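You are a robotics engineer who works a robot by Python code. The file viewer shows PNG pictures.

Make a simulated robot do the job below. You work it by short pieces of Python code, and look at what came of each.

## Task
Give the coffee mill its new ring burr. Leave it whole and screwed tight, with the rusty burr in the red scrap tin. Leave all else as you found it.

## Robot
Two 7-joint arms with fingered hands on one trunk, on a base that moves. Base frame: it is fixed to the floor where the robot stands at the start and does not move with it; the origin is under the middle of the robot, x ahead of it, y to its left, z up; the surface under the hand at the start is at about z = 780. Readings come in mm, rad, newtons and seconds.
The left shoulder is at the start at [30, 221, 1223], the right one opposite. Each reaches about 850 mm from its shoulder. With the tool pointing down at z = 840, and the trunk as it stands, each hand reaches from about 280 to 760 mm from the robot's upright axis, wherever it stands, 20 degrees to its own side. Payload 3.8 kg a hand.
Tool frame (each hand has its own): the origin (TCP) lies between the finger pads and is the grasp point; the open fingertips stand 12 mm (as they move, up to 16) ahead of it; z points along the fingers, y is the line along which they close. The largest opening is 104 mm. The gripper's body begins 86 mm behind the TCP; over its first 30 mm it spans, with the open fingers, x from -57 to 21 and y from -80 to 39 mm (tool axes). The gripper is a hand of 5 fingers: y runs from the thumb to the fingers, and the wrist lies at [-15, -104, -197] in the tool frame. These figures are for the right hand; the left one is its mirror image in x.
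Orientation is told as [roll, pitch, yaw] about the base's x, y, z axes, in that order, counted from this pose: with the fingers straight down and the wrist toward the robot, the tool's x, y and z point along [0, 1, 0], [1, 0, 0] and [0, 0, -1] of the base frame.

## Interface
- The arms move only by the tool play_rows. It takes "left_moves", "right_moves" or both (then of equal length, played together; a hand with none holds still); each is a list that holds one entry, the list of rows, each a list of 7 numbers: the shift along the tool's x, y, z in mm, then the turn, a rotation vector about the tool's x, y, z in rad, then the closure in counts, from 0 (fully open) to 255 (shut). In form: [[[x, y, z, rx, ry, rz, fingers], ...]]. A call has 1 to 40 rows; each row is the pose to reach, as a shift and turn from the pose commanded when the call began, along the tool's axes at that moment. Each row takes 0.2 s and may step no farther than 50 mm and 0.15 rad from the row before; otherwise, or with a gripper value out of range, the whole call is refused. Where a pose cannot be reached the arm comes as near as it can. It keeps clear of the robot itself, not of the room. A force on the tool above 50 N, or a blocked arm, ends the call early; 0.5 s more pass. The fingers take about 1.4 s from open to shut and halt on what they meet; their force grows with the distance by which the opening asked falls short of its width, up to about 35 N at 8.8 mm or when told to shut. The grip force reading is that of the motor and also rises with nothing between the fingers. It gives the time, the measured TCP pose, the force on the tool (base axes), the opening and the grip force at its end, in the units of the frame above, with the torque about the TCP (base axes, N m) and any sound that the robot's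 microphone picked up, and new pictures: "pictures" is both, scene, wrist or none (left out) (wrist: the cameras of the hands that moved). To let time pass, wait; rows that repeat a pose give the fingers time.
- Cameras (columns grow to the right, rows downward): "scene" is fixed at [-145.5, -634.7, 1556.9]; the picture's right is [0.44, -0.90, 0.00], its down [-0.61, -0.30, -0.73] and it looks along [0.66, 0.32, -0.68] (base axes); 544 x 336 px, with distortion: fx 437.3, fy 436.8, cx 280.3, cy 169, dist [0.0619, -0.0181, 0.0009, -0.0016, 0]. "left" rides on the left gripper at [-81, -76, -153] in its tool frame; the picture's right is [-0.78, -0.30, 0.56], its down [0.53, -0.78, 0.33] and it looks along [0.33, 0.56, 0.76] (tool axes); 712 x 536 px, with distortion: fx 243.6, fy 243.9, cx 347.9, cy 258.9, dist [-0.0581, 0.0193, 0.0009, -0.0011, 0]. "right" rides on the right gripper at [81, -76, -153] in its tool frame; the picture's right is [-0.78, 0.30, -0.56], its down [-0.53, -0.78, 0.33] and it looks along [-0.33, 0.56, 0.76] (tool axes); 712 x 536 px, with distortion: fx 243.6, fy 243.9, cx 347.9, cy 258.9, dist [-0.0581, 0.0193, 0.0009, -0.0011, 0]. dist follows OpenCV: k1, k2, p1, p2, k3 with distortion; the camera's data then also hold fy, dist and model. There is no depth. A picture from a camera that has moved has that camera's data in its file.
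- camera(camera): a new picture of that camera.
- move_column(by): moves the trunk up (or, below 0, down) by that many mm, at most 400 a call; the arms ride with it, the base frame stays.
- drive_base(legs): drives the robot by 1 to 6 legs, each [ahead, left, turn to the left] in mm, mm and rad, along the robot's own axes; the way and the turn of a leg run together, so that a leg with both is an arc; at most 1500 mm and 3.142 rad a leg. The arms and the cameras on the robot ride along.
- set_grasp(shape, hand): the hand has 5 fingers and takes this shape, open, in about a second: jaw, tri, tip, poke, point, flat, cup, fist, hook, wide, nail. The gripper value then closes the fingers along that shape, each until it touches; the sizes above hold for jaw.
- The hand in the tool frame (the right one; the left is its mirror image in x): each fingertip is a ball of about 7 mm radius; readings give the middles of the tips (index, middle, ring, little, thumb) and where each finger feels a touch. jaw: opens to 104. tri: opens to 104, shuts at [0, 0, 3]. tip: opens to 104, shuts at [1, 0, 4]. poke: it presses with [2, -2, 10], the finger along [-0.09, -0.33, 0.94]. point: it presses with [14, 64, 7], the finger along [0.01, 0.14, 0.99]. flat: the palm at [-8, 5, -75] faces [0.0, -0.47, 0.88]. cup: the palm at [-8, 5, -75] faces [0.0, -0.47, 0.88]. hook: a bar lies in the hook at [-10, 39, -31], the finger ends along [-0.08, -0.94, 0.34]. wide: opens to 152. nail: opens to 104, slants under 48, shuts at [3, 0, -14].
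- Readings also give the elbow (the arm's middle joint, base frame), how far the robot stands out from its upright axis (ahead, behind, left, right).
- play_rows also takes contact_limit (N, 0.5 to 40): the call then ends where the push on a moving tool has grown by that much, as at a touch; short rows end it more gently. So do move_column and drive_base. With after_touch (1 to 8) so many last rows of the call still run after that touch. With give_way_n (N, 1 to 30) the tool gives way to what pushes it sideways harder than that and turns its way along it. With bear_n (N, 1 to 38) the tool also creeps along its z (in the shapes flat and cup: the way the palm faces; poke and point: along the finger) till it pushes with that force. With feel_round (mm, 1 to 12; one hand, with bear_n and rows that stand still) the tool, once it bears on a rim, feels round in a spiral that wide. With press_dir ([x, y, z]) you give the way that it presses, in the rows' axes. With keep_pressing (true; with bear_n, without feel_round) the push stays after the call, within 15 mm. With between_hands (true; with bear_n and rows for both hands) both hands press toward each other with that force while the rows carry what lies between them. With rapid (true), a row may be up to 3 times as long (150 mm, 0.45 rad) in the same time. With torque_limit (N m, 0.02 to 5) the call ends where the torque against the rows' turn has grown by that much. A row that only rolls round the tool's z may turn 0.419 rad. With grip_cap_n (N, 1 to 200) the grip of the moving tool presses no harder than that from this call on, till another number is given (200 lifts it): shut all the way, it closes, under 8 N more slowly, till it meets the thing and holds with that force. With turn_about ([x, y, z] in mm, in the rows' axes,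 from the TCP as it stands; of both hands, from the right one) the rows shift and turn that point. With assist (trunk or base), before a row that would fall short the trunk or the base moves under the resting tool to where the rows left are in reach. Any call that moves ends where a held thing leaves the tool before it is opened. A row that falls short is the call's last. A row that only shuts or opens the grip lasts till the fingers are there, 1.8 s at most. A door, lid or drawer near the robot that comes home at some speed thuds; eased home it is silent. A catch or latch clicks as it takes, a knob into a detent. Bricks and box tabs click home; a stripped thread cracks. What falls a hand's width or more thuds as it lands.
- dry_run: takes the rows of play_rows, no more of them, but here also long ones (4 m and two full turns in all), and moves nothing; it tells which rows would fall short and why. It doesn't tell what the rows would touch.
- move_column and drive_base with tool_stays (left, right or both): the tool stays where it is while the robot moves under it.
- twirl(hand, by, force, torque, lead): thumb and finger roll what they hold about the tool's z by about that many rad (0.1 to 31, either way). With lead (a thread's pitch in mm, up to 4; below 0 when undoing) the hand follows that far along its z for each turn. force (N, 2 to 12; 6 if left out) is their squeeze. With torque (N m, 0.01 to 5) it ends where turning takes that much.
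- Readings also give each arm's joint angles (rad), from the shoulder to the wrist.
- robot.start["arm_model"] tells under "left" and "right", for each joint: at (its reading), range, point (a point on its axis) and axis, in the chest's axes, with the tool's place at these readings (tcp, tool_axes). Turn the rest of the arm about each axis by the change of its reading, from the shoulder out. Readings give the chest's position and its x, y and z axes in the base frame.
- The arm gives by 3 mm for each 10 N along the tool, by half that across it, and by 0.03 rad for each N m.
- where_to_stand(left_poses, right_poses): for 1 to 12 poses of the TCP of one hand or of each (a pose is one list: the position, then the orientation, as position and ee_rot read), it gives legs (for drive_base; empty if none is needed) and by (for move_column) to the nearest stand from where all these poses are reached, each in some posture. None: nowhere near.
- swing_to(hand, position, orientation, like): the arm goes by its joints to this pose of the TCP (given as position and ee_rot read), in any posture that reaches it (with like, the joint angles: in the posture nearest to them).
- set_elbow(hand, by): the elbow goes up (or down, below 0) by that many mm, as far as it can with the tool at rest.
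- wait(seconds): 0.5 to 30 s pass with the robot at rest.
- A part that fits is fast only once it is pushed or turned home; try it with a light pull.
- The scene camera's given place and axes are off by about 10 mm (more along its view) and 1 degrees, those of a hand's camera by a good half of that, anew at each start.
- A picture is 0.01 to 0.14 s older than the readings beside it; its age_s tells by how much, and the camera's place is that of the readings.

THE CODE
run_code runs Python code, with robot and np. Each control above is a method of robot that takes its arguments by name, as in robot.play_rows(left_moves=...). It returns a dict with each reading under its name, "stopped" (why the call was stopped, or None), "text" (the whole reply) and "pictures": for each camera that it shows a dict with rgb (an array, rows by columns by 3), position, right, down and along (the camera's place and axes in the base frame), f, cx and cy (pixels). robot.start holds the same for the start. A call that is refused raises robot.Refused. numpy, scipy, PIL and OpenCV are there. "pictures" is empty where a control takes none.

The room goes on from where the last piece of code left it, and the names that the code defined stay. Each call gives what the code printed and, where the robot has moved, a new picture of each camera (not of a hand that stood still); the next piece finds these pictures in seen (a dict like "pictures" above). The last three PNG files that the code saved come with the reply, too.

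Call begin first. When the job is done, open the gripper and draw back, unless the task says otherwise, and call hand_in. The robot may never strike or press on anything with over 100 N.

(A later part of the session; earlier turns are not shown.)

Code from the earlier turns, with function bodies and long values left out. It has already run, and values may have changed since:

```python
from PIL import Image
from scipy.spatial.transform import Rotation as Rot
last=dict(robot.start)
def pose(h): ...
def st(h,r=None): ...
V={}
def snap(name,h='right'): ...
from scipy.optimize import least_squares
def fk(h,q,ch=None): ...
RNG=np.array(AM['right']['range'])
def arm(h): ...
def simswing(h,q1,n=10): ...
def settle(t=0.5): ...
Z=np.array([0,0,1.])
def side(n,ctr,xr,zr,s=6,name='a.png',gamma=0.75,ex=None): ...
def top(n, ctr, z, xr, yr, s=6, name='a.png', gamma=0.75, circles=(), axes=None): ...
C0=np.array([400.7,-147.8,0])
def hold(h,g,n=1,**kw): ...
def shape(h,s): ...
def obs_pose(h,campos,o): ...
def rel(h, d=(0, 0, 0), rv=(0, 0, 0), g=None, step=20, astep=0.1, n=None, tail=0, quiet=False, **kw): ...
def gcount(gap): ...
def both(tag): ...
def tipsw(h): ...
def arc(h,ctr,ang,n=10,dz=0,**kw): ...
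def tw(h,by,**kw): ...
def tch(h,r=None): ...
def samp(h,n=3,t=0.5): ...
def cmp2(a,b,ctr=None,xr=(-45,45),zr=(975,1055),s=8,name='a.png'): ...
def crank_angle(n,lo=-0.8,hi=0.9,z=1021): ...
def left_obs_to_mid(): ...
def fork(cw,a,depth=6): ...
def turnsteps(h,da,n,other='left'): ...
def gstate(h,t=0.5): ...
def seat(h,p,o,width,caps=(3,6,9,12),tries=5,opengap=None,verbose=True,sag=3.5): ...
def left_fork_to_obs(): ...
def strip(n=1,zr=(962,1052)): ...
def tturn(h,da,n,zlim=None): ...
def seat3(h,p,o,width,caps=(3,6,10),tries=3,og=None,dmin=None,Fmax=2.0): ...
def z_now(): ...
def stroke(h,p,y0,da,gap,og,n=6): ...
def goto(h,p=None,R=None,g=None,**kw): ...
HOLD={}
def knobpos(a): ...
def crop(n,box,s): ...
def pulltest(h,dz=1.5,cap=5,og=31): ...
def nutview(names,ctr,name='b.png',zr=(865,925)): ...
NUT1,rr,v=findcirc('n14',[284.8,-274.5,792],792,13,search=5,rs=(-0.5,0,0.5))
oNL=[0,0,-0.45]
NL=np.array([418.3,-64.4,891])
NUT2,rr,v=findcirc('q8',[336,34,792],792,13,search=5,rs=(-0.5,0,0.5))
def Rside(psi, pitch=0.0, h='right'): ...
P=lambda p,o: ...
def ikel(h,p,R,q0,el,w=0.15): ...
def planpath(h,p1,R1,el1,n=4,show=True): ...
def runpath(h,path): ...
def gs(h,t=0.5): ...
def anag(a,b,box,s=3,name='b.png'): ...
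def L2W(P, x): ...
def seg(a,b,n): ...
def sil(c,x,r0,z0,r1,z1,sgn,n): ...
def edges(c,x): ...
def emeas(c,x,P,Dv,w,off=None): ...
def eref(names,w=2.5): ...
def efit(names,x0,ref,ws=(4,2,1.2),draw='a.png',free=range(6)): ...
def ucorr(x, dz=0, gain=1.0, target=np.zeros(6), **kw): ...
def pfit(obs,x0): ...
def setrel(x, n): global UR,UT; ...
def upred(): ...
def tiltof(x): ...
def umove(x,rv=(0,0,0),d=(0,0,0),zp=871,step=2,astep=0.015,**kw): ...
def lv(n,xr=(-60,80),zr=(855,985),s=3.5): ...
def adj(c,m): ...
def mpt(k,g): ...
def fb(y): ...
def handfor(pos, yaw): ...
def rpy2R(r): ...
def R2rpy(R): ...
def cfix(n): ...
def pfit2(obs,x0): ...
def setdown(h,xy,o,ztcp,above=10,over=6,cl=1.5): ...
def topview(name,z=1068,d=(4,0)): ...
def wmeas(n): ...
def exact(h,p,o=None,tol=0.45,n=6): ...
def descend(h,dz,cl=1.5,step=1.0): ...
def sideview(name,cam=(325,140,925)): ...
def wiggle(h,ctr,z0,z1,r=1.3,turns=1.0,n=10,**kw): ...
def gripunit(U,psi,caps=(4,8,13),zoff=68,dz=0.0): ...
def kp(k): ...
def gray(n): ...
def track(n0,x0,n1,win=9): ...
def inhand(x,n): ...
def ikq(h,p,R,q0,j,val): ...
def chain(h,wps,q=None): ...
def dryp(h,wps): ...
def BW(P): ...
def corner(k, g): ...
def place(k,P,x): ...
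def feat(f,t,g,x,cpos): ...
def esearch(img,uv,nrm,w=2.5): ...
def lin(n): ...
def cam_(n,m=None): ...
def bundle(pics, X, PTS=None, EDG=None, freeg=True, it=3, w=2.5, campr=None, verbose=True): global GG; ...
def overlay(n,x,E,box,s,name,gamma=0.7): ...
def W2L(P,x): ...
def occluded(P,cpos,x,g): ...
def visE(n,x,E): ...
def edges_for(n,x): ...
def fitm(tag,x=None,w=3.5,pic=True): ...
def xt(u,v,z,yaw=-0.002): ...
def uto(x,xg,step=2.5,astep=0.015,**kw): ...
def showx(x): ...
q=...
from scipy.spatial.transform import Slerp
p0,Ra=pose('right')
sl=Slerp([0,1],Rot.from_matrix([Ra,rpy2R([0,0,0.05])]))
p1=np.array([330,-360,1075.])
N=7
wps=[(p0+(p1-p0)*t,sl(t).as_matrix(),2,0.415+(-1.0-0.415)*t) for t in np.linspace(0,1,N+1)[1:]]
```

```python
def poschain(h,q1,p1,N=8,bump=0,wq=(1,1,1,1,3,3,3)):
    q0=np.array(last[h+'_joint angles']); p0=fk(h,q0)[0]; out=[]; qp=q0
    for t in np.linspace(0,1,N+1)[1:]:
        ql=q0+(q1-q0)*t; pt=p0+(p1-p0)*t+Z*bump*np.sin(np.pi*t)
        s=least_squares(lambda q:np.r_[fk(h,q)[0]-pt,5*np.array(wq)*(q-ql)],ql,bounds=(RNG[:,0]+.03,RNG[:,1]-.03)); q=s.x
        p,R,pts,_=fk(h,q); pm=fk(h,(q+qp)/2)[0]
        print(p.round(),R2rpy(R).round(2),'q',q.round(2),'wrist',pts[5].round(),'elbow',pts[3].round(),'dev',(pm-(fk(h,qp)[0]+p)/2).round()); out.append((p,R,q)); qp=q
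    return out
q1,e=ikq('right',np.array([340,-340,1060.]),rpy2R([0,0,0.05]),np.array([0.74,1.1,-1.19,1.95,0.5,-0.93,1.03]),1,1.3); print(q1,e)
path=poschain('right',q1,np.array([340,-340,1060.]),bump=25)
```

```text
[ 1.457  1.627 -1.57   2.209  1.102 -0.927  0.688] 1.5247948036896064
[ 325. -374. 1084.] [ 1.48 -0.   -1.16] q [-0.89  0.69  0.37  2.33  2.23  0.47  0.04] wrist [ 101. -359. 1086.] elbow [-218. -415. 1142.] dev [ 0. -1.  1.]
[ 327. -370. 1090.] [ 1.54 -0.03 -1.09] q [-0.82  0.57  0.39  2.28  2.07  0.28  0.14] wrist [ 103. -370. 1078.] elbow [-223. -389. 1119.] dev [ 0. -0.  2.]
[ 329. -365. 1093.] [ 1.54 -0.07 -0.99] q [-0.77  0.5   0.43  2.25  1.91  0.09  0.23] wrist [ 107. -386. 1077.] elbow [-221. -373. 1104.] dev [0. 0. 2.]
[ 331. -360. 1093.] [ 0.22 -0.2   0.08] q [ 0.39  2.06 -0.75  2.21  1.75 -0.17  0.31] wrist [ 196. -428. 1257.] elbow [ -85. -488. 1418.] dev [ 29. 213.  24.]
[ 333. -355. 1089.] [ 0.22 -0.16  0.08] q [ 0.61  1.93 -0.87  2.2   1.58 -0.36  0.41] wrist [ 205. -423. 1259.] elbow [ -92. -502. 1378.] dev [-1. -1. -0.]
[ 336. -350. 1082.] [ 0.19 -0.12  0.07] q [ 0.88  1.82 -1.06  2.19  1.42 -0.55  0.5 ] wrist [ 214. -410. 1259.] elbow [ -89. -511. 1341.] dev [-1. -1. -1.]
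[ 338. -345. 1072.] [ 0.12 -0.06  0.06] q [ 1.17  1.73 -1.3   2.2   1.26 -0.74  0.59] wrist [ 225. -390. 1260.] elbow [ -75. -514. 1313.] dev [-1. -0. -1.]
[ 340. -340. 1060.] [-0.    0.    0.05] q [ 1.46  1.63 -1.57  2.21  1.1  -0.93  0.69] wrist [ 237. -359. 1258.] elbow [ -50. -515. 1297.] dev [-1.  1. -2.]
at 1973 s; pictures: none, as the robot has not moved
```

```python
def optpath(h,q1,N=8,bump=0,wp=0.02,via=None):
    q0=np.array(last[h+'_joint angles']); p0=fk(h,q0)[0]; p1=fk(h,q1)[0]; ts=np.linspace(0,1,N+1)[1:-1]
    PT_=[p0+(p1-p0)*t+(Z*bump if via is None else np.array(via))*np.sin(np.pi*t) for t in ts]
    def f(v):
        Q=np.vstack([q0,v.reshape(-1,7),q1]); r=[np.diff(Q,axis=0).ravel()*3]
        for q,pt in zip(Q[1:-1],PT_): r.append((fk(h,q)[0]-pt)*wp)
        return np.concatenate(r)
    v0=np.concatenate([q0+(q1-q0)*t for t in ts])
    s=least_squares(f,v0,bounds=(np.tile(RNG[:,0]+.03,N-1),np.tile(RNG[:,1]-.03,N-1)),max_nfev=40)
    out=[]; qp=q0
    for q in list(s.x.reshape(-1,7))+[q1]:
        p,R,pts,_=fk(h,q); pm=fk(h,(q+qp)/2)[0]
        print(p.round(),R2rpy(R).round(2),'q',q.round(2),'wrist',pts[5].round(),'elbow',pts[3].round(),'dev',(pm-(fk(h,qp)[0]+p)/2).round()); out.append((p,R,q)); qp=q
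    return out
for pt in ([340,-340,1060.],[330,-320,1000.],[300,-300,950.]):
    q1,e=ikq('right',np.array(pt),rpy2R([0,0,0.05]),np.array([0.74,1.1,-1.19,1.95,0.5,-0.93,1.03]),1,1.2); print(pt,q1,e)
path=optpath('right',q1,N=8,bump=30)
```

```text
[340, -340, 1060.0] [ 1.458  1.625 -1.571  2.208  1.102 -0.93   0.689] 1.979847747042287
[330, -320, 1000.0] [ 1.262  1.575 -1.575  2.224  0.863 -0.829  0.879] 1.6758324900916006
[300, -300, 950.0] [-0.416  1.2    0.035  2.275  0.62  -0.966  0.738] 0.0013605140839028434
[ 321. -369. 1072.] [ 1.34 -0.13 -1.04] q [-1.    0.81  0.45  2.31  2.17  0.43  0.04] wrist [  98. -375. 1088.] elbow [-212. -442. 1176.] dev [ 1. -0.  3.]
[ 319. -359. 1066.] [ 1.27 -0.22 -0.87] q [-1.    0.79  0.49  2.26  1.95  0.22  0.14] wrist [ 100. -397. 1087.] elbow [-215. -438. 1173.] dev [1. 1. 3.]
[ 318. -348. 1055.] [ 1.12 -0.29 -0.68] q [-0.96  0.78  0.54  2.23  1.72  0.01  0.23] wrist [ 108. -415. 1095.] elbow [-212. -438. 1169.] dev [1. 2. 2.]
[ 318. -337. 1040.] [ 0.93 -0.3  -0.48] q [-0.91  0.81  0.57  2.21  1.5  -0.21  0.33] wrist [ 124. -424. 1111.] elbow [-200. -443. 1164.] dev [0. 3. 1.]
[ 318. -325. 1020.] [ 0.7  -0.25 -0.28] q [-0.82  0.87  0.55  2.21  1.27 -0.43  0.43] wrist [ 148. -419. 1131.] elbow [-177. -455. 1163.] dev [0. 4. 0.]
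[ 317. -313.  995.] [ 0.45 -0.16 -0.12] q [-0.71  0.98  0.46  2.22  1.05 -0.65  0.53] wrist [ 175. -396. 1147.] elbow [-145. -471. 1167.] dev [-0.  4. -1.]
[ 311. -304.  971.] [ 0.21 -0.07 -0.01] q [-0.57  1.1   0.28  2.24  0.83 -0.83  0.63] wrist [ 194. -359. 1153.] elbow [-109. -485. 1178.] dev [-0.  4. -1.]
[ 300. -300.  950.] [-0.    0.    0.05] q [-0.42  1.2   0.03  2.28  0.62 -0.97  0.74] wrist [ 196. -320. 1147.] elbow [ -80. -494. 1191.] dev [-0.  3. -1.]
at 1973 s; pictures: none, as the robot has not moved
```

```python
runpath('right',path)
ks=['m2','m3','l1','l2','k2','k3r']
ims=[top(k,C0,925,(-60,60),(-60,60),s=4,name=None,gamma=0.55) for k in ks]
Image.fromarray(np.vstack([np.hstack(ims[:3]),np.hstack(ims[3:])])).save('a.png')
```

```text
right pos [ 300.5 -301.5  950.1] rot [-0.003, -0.002, 0.046] F [0.3, 0.1, 0.1] M [0.01, 0.01, 0.0] gap 103.1 gf 0.1 stop: None
right q [-0.407, 1.171, 0.038, 2.274, 0.618, -0.984, 0.714] elbow [-82.7, -491.9, 1186.6]
at 1981 s; pictures: scene, right, a.png
```

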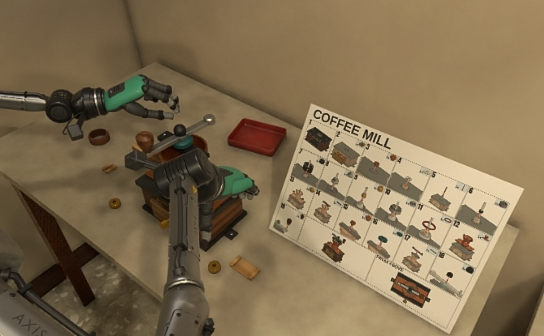

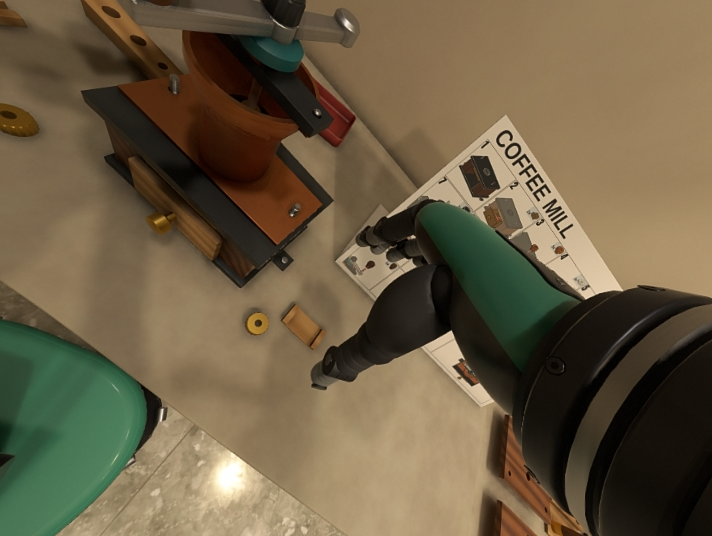

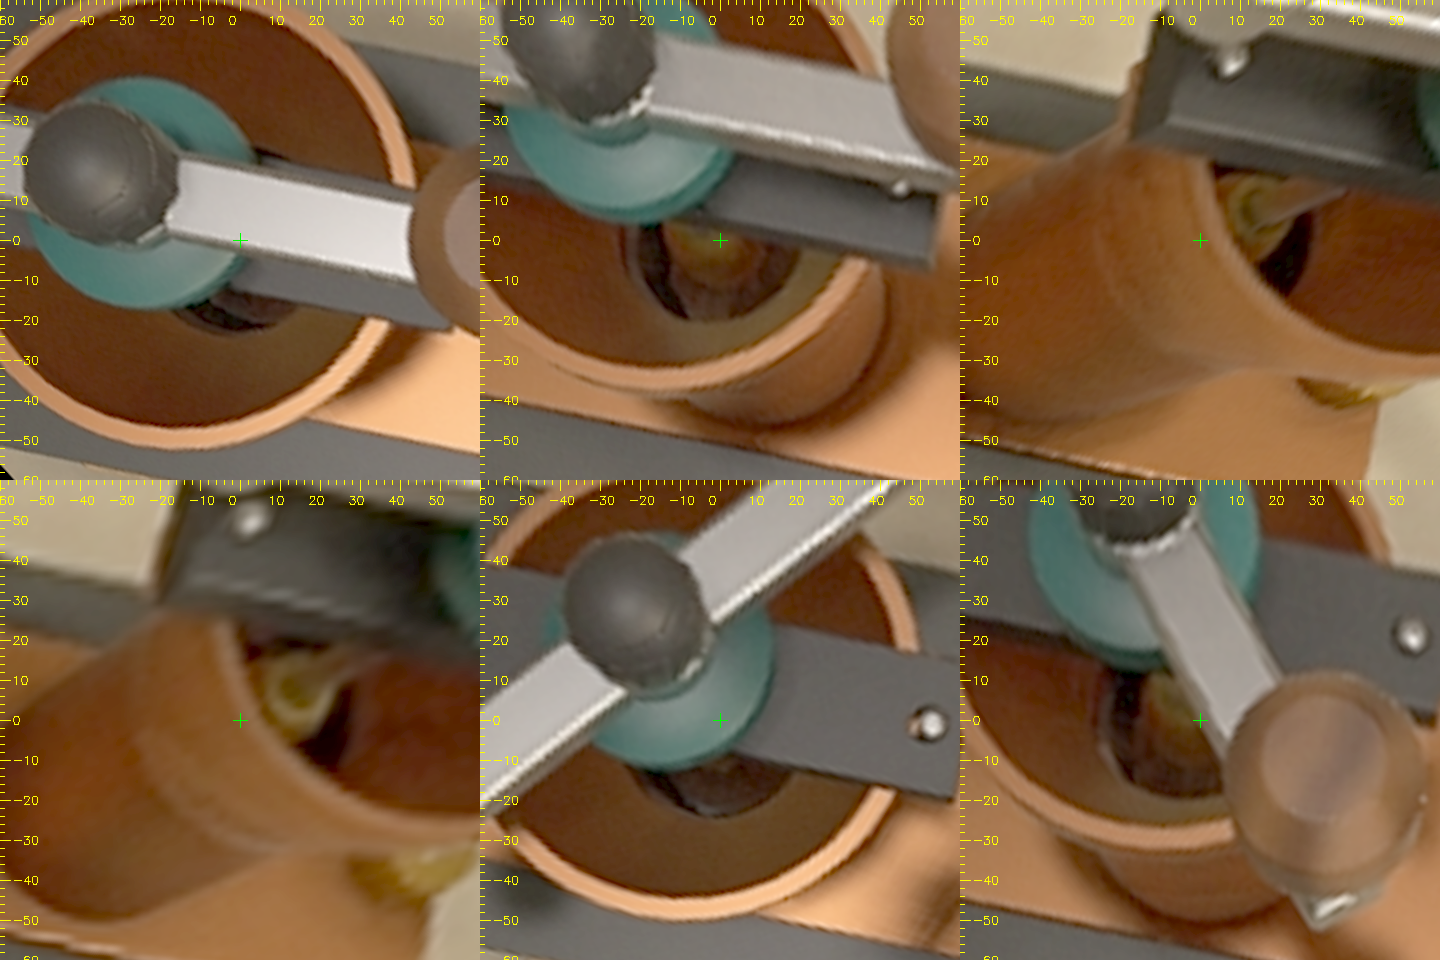

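```python
c=V['l2']; print(c['tp'],R2rpy(c['tR']))
tgt=np.array([C0[0],C0[1],935.]); cam=tgt+(c['position']-tgt)*0.62; print(cam)
o=[0,-0.35,-0.75]; p=obs_pose('left',cam,o); print(p)
goto('left',[480,0,1040],[0,-0.7,-0.8],step=20,quiet=True)
goto('left',p+np.array([0,25,15]),o,step=20,quiet=True)
goto('left',p,o,step=8,quiet=True,contact_limit=3); settle(); st('left'); arm('left'); snap('y5','left')
ims=[side(k,C0,(-50,50),(895,1000),s=7,name=None,gamma=0.5) for k in ['l2','y5']]
Image.fromarray(np.hstack(ims)).save('a.png')
```

```text
[ 358.9   58.  1101.4] [-0.005 -0.149 -1.2  ]
[ 306.77    19.166 1124.162]
[ 452.607   -5.992 1006.498]
left pos [ 452.4   -7.  1008.2] rot [-0.001, -0.355, -0.754] F [0.3, 0.4, 0.1] M [0.02, 0.03, -0.01] gap 7.7 gf 0.0 stop: None
left q [0.593, 0.456, -0.738, 1.763, 0.695, -0.866, 0.042] elbow [101.4, 334.2, 1081.5]
at 1985 s; pictures: scene, left, a.png
```

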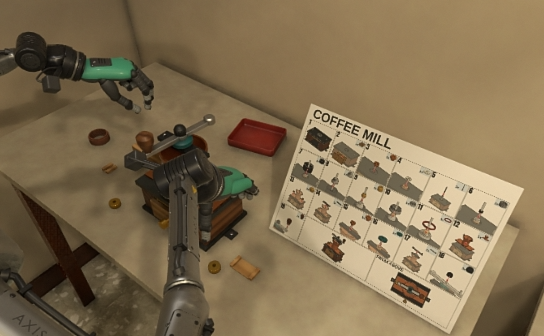

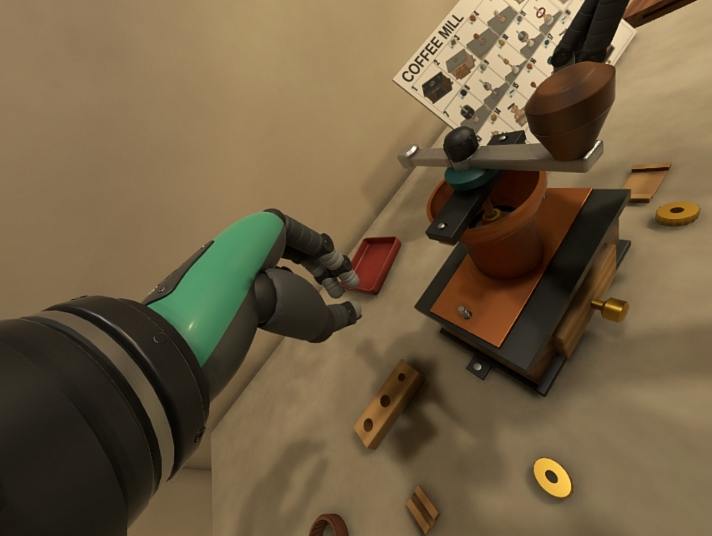

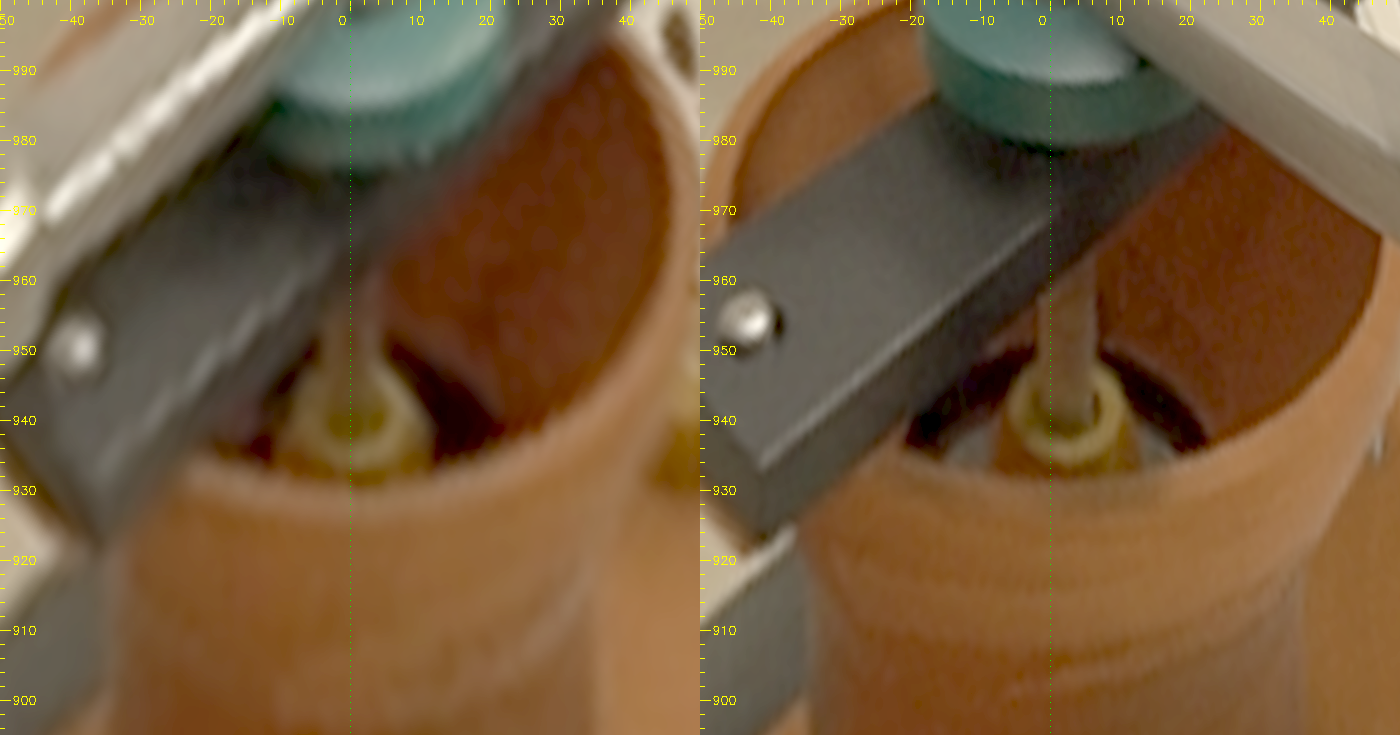

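```python
shape('right','tri'); hold('right',gcount(46))
snap('y6','right')
a=top('y5',C0,1016,(-100,100),(-110,110),s=4,name=None,gamma=0.7,circles=(75,))
b=top('y5',C0,1058,(-100,100),(-110,110),s=4,name=None,gamma=0.7,circles=(75,))
Image.fromarray(np.hstack([a,b])).save('a.png')
print(V['k1r']['tp'],R2rpy(V['k1r']['tR']),V['k2']['tp'],R2rpy(V['k2']['tR']),V['k3r']['tp'],R2rpy(V['k3r']['tR']))
for yaw in (-0.3,0,0.3):
    print(yaw); dryp('right',[([300,-300,1100],rpy2R([0,0,0])),(knobpos(-1.65)+Z*50,rpy2R([0,0,yaw])),(knobpos(-1.65),rpy2R([0,0,yaw])),(knobpos(-1.1),rpy2R([0,0,yaw+0.55]))])
```

```text
[ 447.8 -205.5 1099.6] [-0.002 -0.002  0.904] [ 447.3 -206.3 1100.3] [0.005 0.004 0.603] [ 328.2 -259.  1110.8] [-0.002  0.007  0.007]
-0.3
every row is in reach
0
every row is in reach
0.3
every row is in reach
at 1988 s; pictures: scene, right, a.png
```

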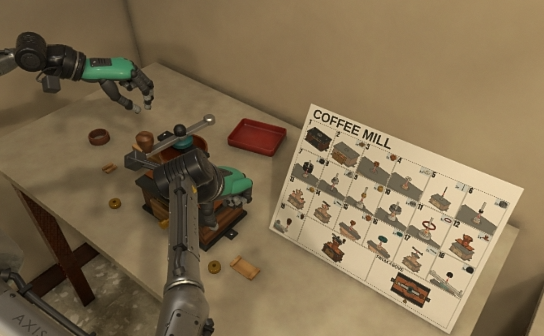

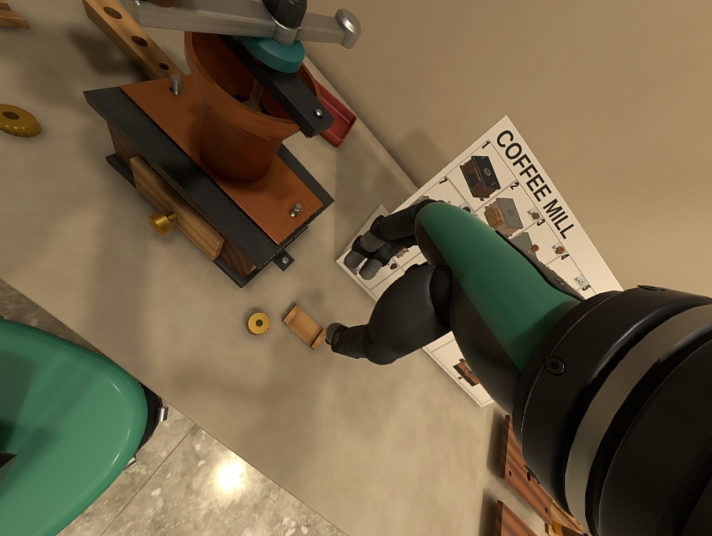

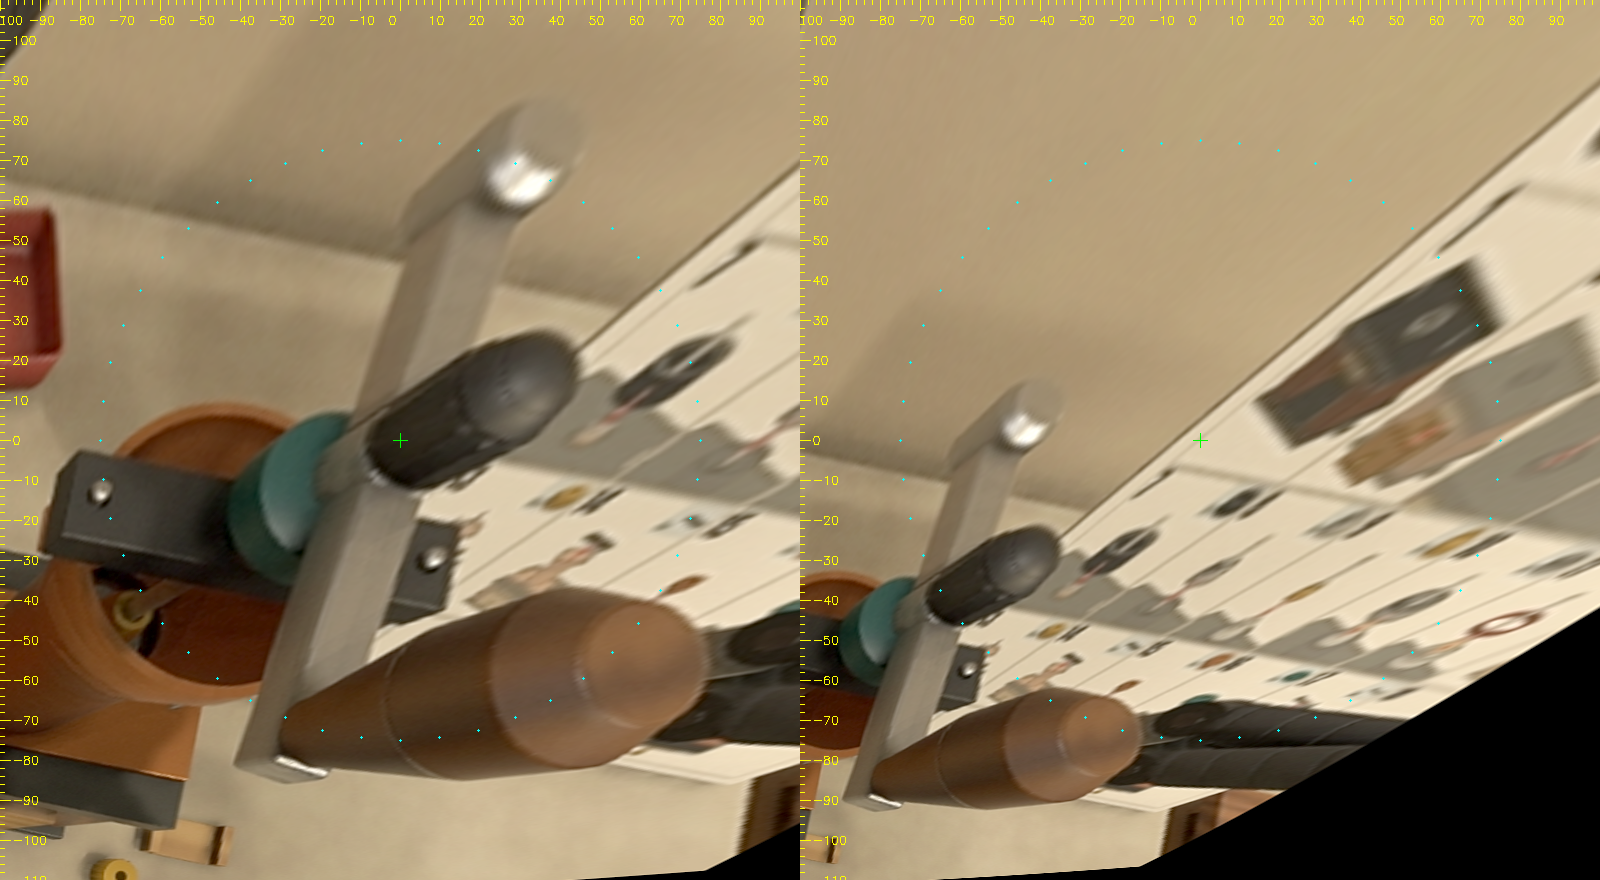

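```python
goto('left',[400,60,960],[0,0,-0.45],step=25,quiet=True)
shape('left','tip'); hold('left',gcount(44),grip_cap_n=200)
goto('left',[NUT2[0],NUT2[1],835],oNL,step=20,quiet=True); settle(); st('left'); arm('left')
goto('right',[300,-290,1100],[0,0,0],step=25,quiet=True); arm('right')
goto('right',knobpos(-1.84)+Z*45,[0,0,-0.1],step=20,quiet=True); settle(); st('right'); arm('right')
both('y7')
a=top('y7r',knobpos(-1.84),1058,(-40,40),(-40,40),s=8,name=None,gamma=0.7,circles=(10,16))
b=top('y7l',NUT2,791,(-40,40),(-40,40),s=8,name=None,gamma=0.7,circles=(4.5,15))
Image.fromarray(np.hstack([a,b])).save('a.png'); print(NUT1,NUT2)
```

```text
left pos [335.8  31.9 834.6] rot [0.004, 0.0, -0.449] F [-0.7, -0.9, 0.3] M [0.03, 0.02, -0.02] gap 43.9 gf 0.0 stop: None
left q [0.281, 0.468, -0.857, 1.815, 0.209, -1.04, 0.494] elbow [25.0, 331.3, 1040.3]
right q [-0.271, 1.312, 0.36, 2.433, 1.014, -1.325, 0.768] elbow [-55.7, -504.8, 1227.8]
right pos [ 331.2 -128.6 1094.9] rot [0.003, -0.011, -0.097] F [-0.3, -0.2, 0.0] M [0.0, 0.0, 0.02] gap 45.4 gf 0.2 stop: None
right q [-0.759, 2.403, 0.757, 2.334, 1.11, -1.052, 1.766] elbow [116.3, -402.4, 1446.2]
[ 283.55 -274.5   792.  ] [335.    31.25 792.  ]
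at 1999 s; pictures: scene, right, left, a.png
```

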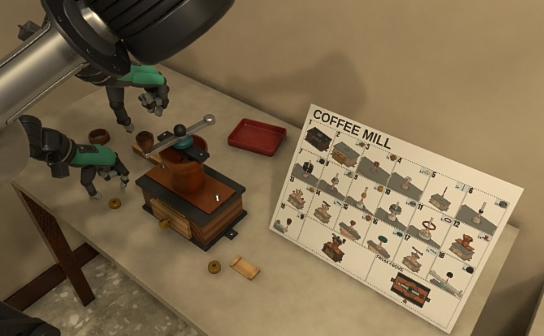

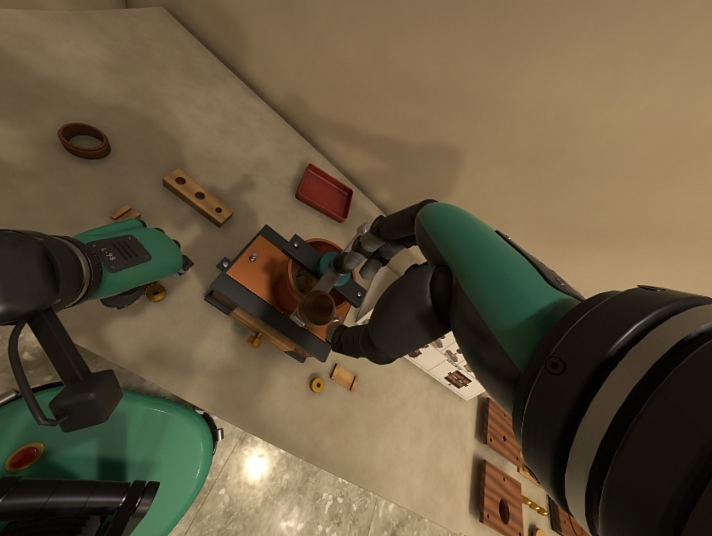

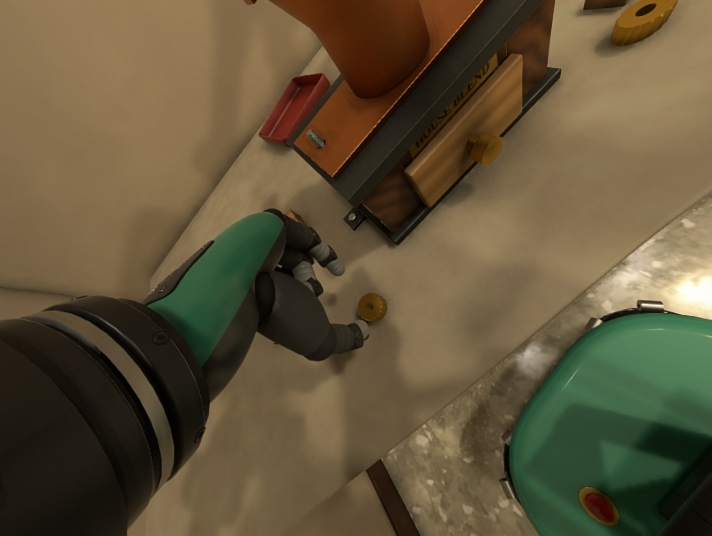

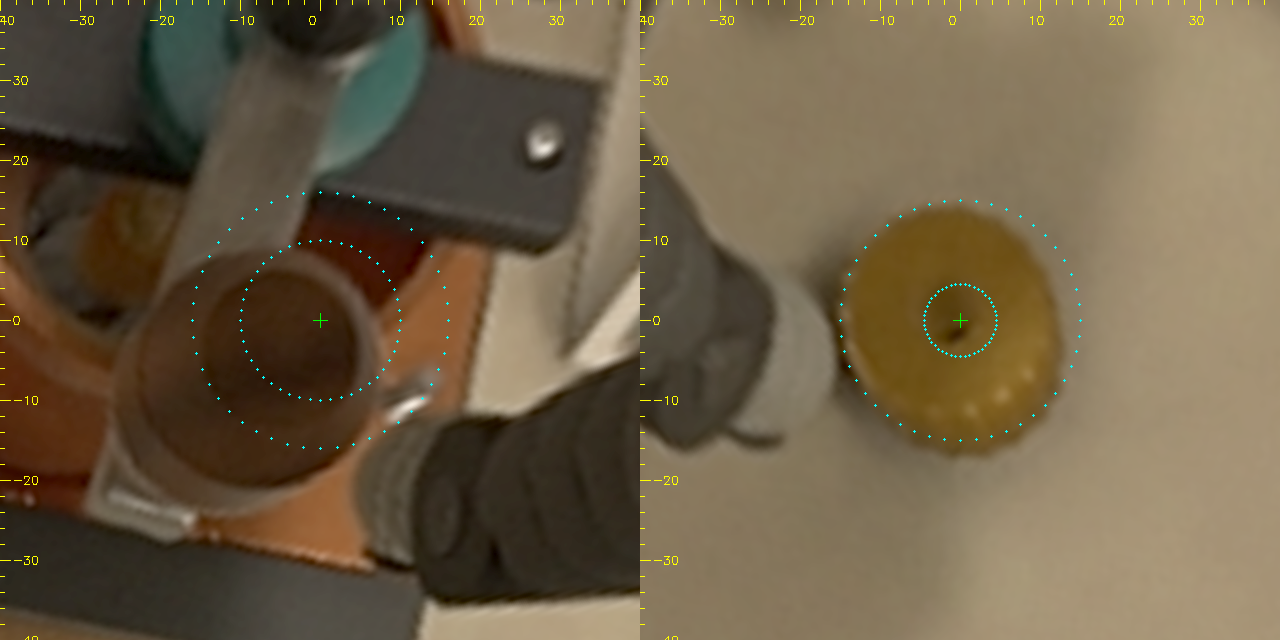

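```python
kn=np.array([326.5,-125,1049.5])
goto('right',kn+Z*22,[0,0,-0.1],step=8,quiet=True)
r=goto('right',kn,[0,0,-0.1],step=4,quiet=True,contact_limit=3)
if not r['stopped']:
    ok=seat3('right',kn,[0,0,-0.1],32,caps=(3,6),og=44,Fmax=3); print(ok)
    if ok:
        print(dryp('right',[(knobpos(-1.5),rpy2R([0,0,0.26])),(knobpos(-1.1),rpy2R([0,0,0.66]))]))
        arc('right',C0,0.76,12,contact_limit=8); gs('right'); arm('right')
snap('y8','right')
```

```text
try 0 cap 3 gap 27.6 gf 2.7 d 42.6 F [ 0.25 -0.3  -0.03] nt 3 [ 325.8 -126.  1049.5] ok
  try 0 cap 6 gap 27.2 gf 4.6 d 42.6 F [ 0.33 -0.39  0.11] nt 3 [ 325.8 -126.  1049.5] ok
True
every row is in reach
True
right pos [ 331.8 -181.8 1050. ] rot [0.001, 0.0, 0.655] F [-0.3, 0.8, 1.2] M [0.03, 0.01, 0.01] gap 26.6 gf 5.9 stop: None
  | right joints allow a turn about the tool's z of: [0.0, 0.0]
right p [331.7, -181.9, 1049.9] o [-0.001, -0.001, 0.656] F [-0.38, 0.0, 0.17] M [-0.01, -0.02, 0.03] gap 26.6 gf 6.2 T [[7.0, 14.6, 4.1], [-6.3, 14.1, 4.0], None, None, [0.7, -15.4, 2.1]]
right q [-0.553, 2.279, 0.253, 2.229, 1.391, -0.288, 0.6] elbow [66.0, -437.7, 1444.4]
at 2011 s; pictures: scene, right
```

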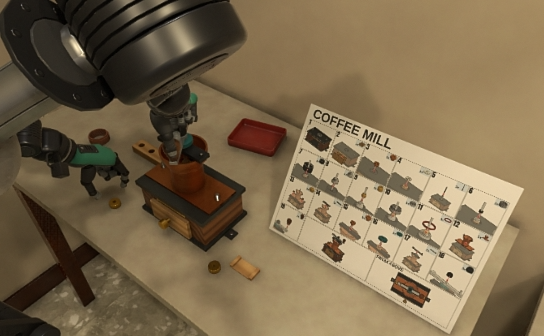

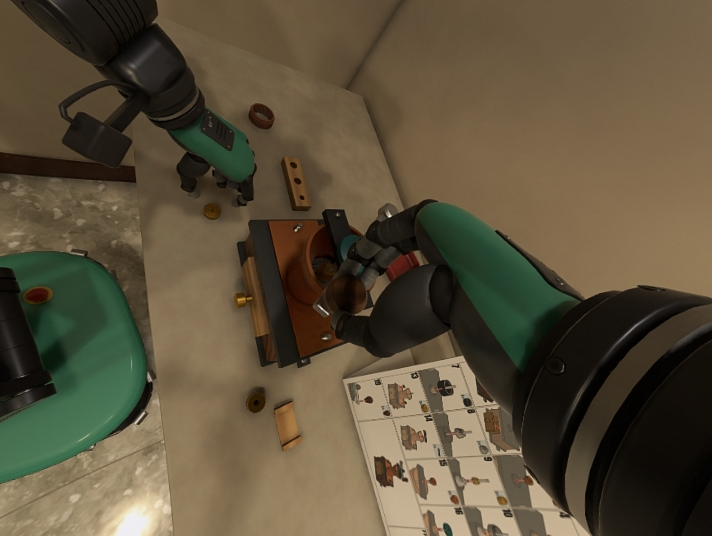

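```python
hold('right',gcount(46),grip_cap_n=200); rel('right',Z*50,step=12,quiet=True)
goto('right',[330,-290,1100],[0,0,0.4],step=25,quiet=True); arm('right')
Image.fromarray(np.hstack([top(k,NL,891,(-30,30),(-30,30),s=8,name=None,gamma=0.6,circles=(4,13)) for k in ['q2','q3','q7']])).save('b.png')
for k in ['q1','q2','q3','q4','q7']: print(k,V[k]['tp'],R2rpy(V[k]['tR']),V[k]['tips'][0],V[k]['tips'][4])
hold('left',gcount(36))
pn=np.array([335.5,32.0,792.5])
goto('left',pn+Z*16,oNL,step=8,quiet=True); exact('left',pn+Z*16,oNL,tol=0.7,n=3); snap('y9','left')
top('y9',pn,791,(-30,30),(-30,30),s=10,name='a.png',gamma=0.7,circles=(4.5,13)); print(tipsw('left')[[0,4]])
```

```text
right q [-0.033, 2.091, -0.154, 2.234, 1.672, -0.471, 0.314] elbow [-29.0, -476.3, 1437.9]
q1 [401.4 -31.5 918.3] [-0.    -0.004 -0.454] [-0.3, 28.2, 4.0] [0.4, -28.8, 3.0]
q2 [418.1 -63.7 903. ] [-0.002  0.002 -0.453] [-0.9, 24.3, 3.6] [0.1, -26.5, 2.8]
q3 [418.9 -63.1 892.9] [-0.     0.004 -0.451] [-0.4, 20.8, 3.9] [0.3, -22.0, 2.9]
q4 [418.8 -63.1 892.9] [-0.     0.004 -0.451] [-9.4, 19.0, 4.1] [8.3, -21.1, 4.3]
q7 [420.3 -63.3 894.2] [ 0.002  0.004 -0.451] [-0.4, 16.8, 3.9] [-0.5, -20.4, 2.8]
  exact 2 [-0.7  0.9  0.4]
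[[357.466  21.886 805.   ]
 [311.563  44.11  805.8  ]]
at 2021 s; pictures: scene, right, left, b.png, a.png
```

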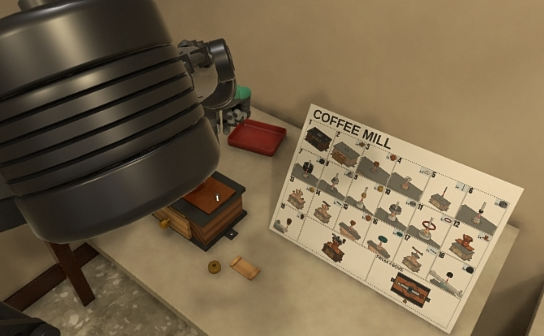

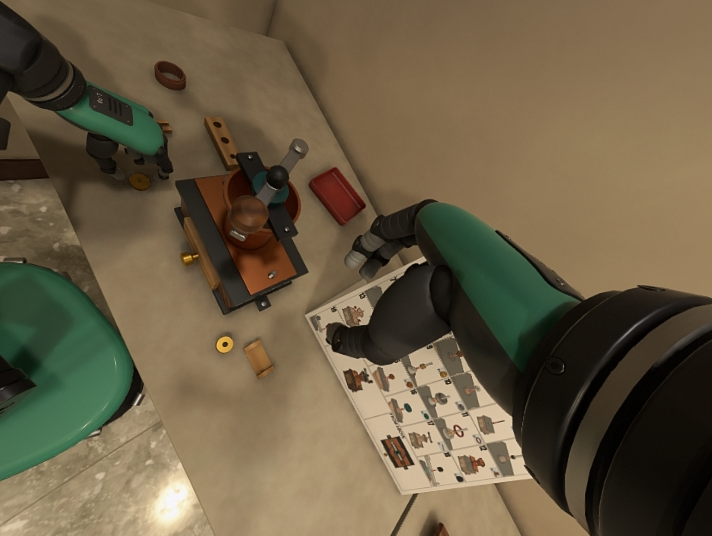

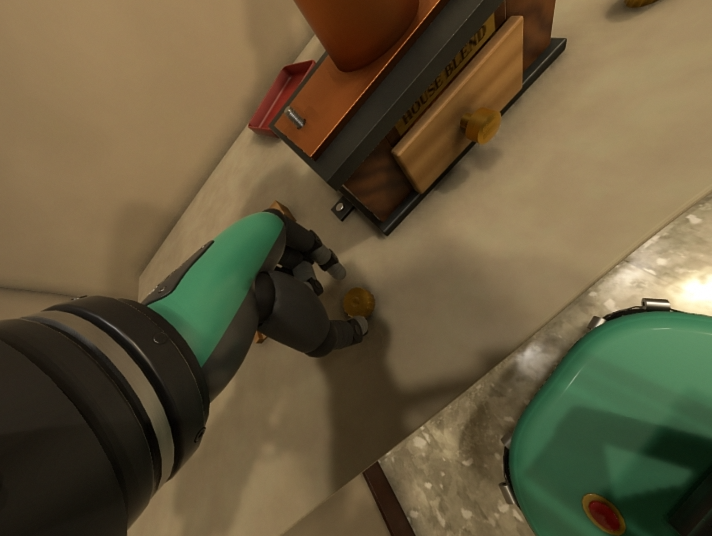

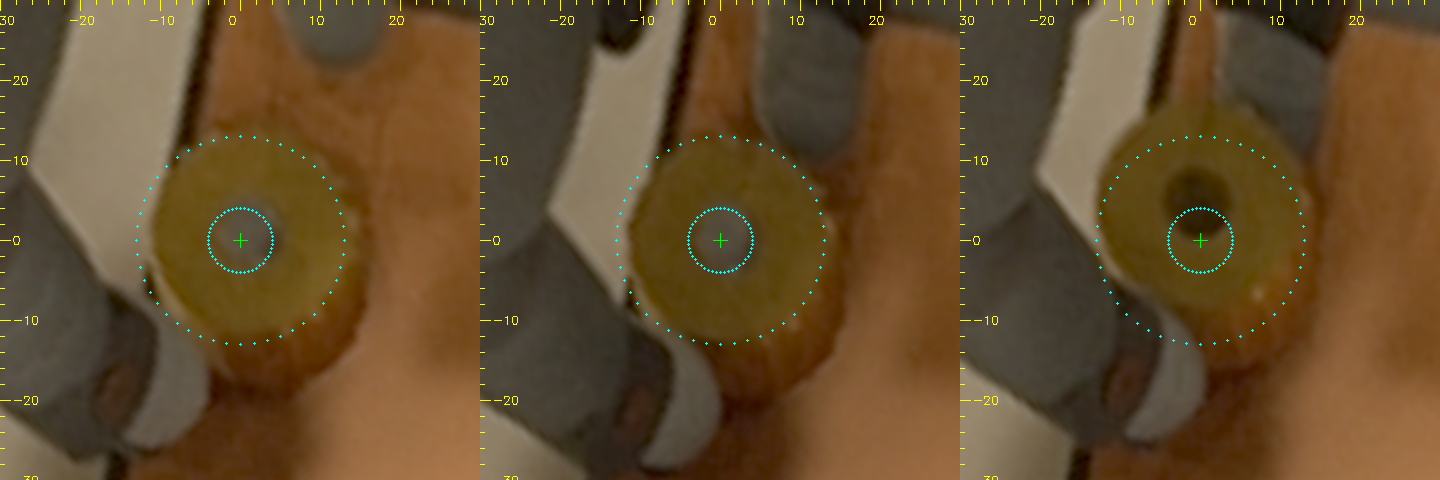

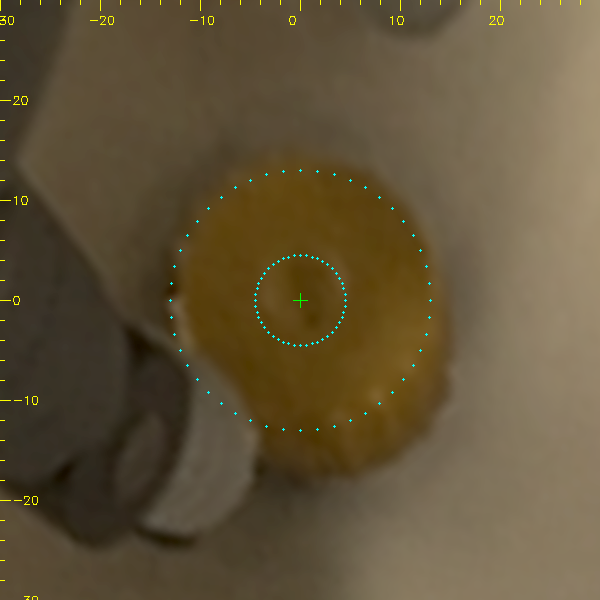

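```python
r=goto('left',pn,oNL,step=3,quiet=True,contact_limit=2); exact('left',pn,oNL,tol=0.6,n=3)
hold('left',gcount(30)); hold('left',255,grip_cap_n=3); gs('left'); hold('left',255,grip_cap_n=5); gs('left'); HOLD['left']=True
snap('y10','left')
rel('left',Z*20,step=4,quiet=True); gs('left'); snap('y11','left'); print(last['left_fingertips'])
def handview(n,zt,name=None,s=10,circles=(4.3,13),ctr=(0,0)):
    # rectified view in the tool frame, at tool z=zt: picture up = tool y, right = -tool x
    c=V[n]; R=c['tR']; P=c['tp']+R@np.array([ctr[0],ctr[1],zt])
    return top(n,P,P[2],(-25,25),(-25,25),s=s,name=name,gamma=0.55,circles=circles,axes=(-R[:,0],R[:,1]))
Image.fromarray(np.hstack([handview('q7',0.5),handview('y10',0.5),handview('y11',0.5)])).save('a.png')
```

```text
exact 2 [ 0.3 -1.3 -0.3]
left p [335.7, 30.7, 792.0] o [0.001, -0.002, -0.447] F [-0.66, -0.35, 0.3] M [-0.01, -0.01, 0.02] gap 22.5 gf 2.8 T [[0.2, 14.1, 3.6], None, None, None, [0.0, -13.5, 4.1]]
left p [335.6, 30.6, 791.8] o [0.001, 0.0, -0.447] F [-0.23, -0.21, 0.81] M [0.02, 0.04, 0.02] gap 23.3 gf 4.8 T [[0.4, 14.1, 4.1], None, None, None, [0.4, -14.0, 4.3]]
left p [335.8, 30.7, 812.3] o [0.001, -0.002, -0.447] F [0.27, 0.17, -0.68] M [-0.04, 0.0, -0.05] gap 23.3 gf 4.8 T [[0.1, 14.4, 4.3], None, None, None, [0.4, -11.9, 3.3]]
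[[0.1, 18.6, 3.8], [8.7, -3.2, -57.1], [24.4, -5.6, -62.8], [37.7, -6.0, -69.2], [-0.3, -18.2, 3.8]]
at 2031 s; pictures: scene, left, a.png
```

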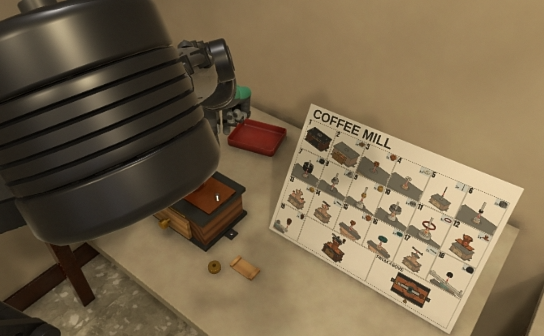

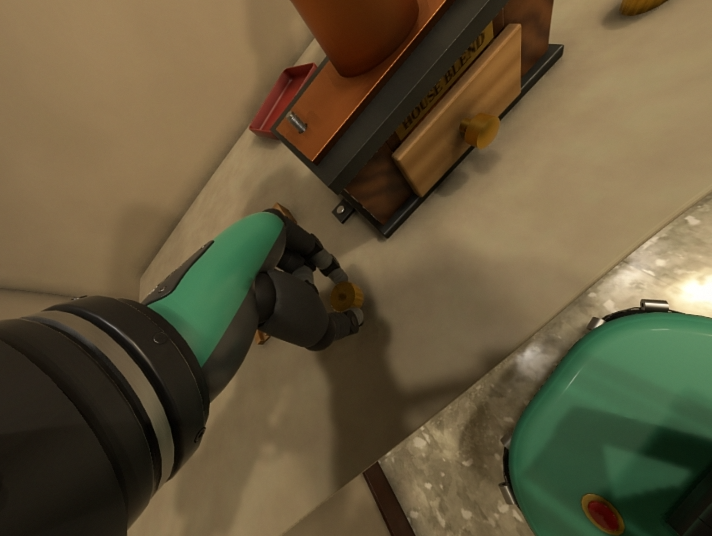

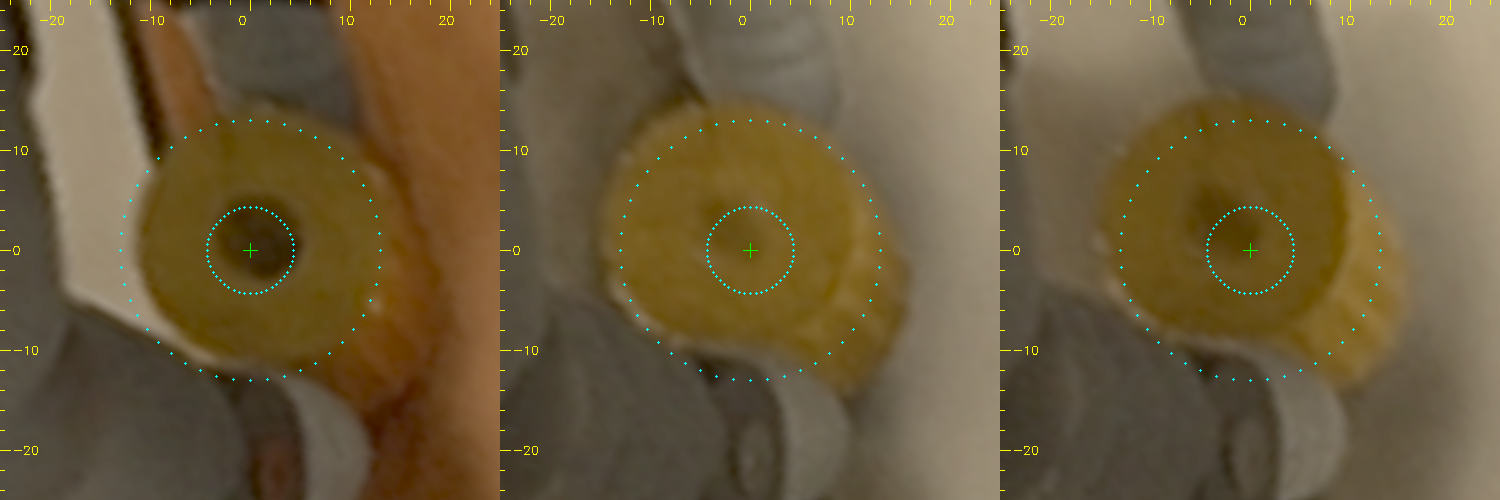

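```python
rel('left',-Z*17,step=4,quiet=True); descend('left',3.5,cl=1.5,step=0.7)
HOLD['left']=False; hold('left',gcount(31),grip_cap_n=200); settle(); snap('y12','left')
p,R=pose('left'); pn2=p+R[:,0]*2.0; pn2[2]=792.3
exact('left',pn2,oNL,tol=0.5,n=5); snap('y13','left')
Image.fromarray(np.hstack([handview('q3',0.5),handview('y12',0.5),handview('y13',0.5)])).save('a.png'); print(V['y12']['tp'],V['y13']['tp'],V['y13']['tips'])
```

```text
stop: False
left p [335.5, 31.0, 792.2] o [0.001, 0.0, -0.447] F [-0.47, 0.03, 0.84] M [0.01, -0.03, 0.02] gap 23.3 gf 4.4 T [[0.1, 14.0, 4.4], None, None, None, [0.5, -14.3, 3.4]]
  exact 4 [ 1.2 -0.3 -0.1]
[335.5  31.  792.2] [337.6  32.5 792.2] [[-0.1, 23.1, 4.2], [8.7, -3.2, -57.1], [24.4, -5.6, -62.8], [37.7, -6.0, -69.2], [-1.0, -21.1, 2.9]]
at 2041 s; pictures: scene, left, a.png
```

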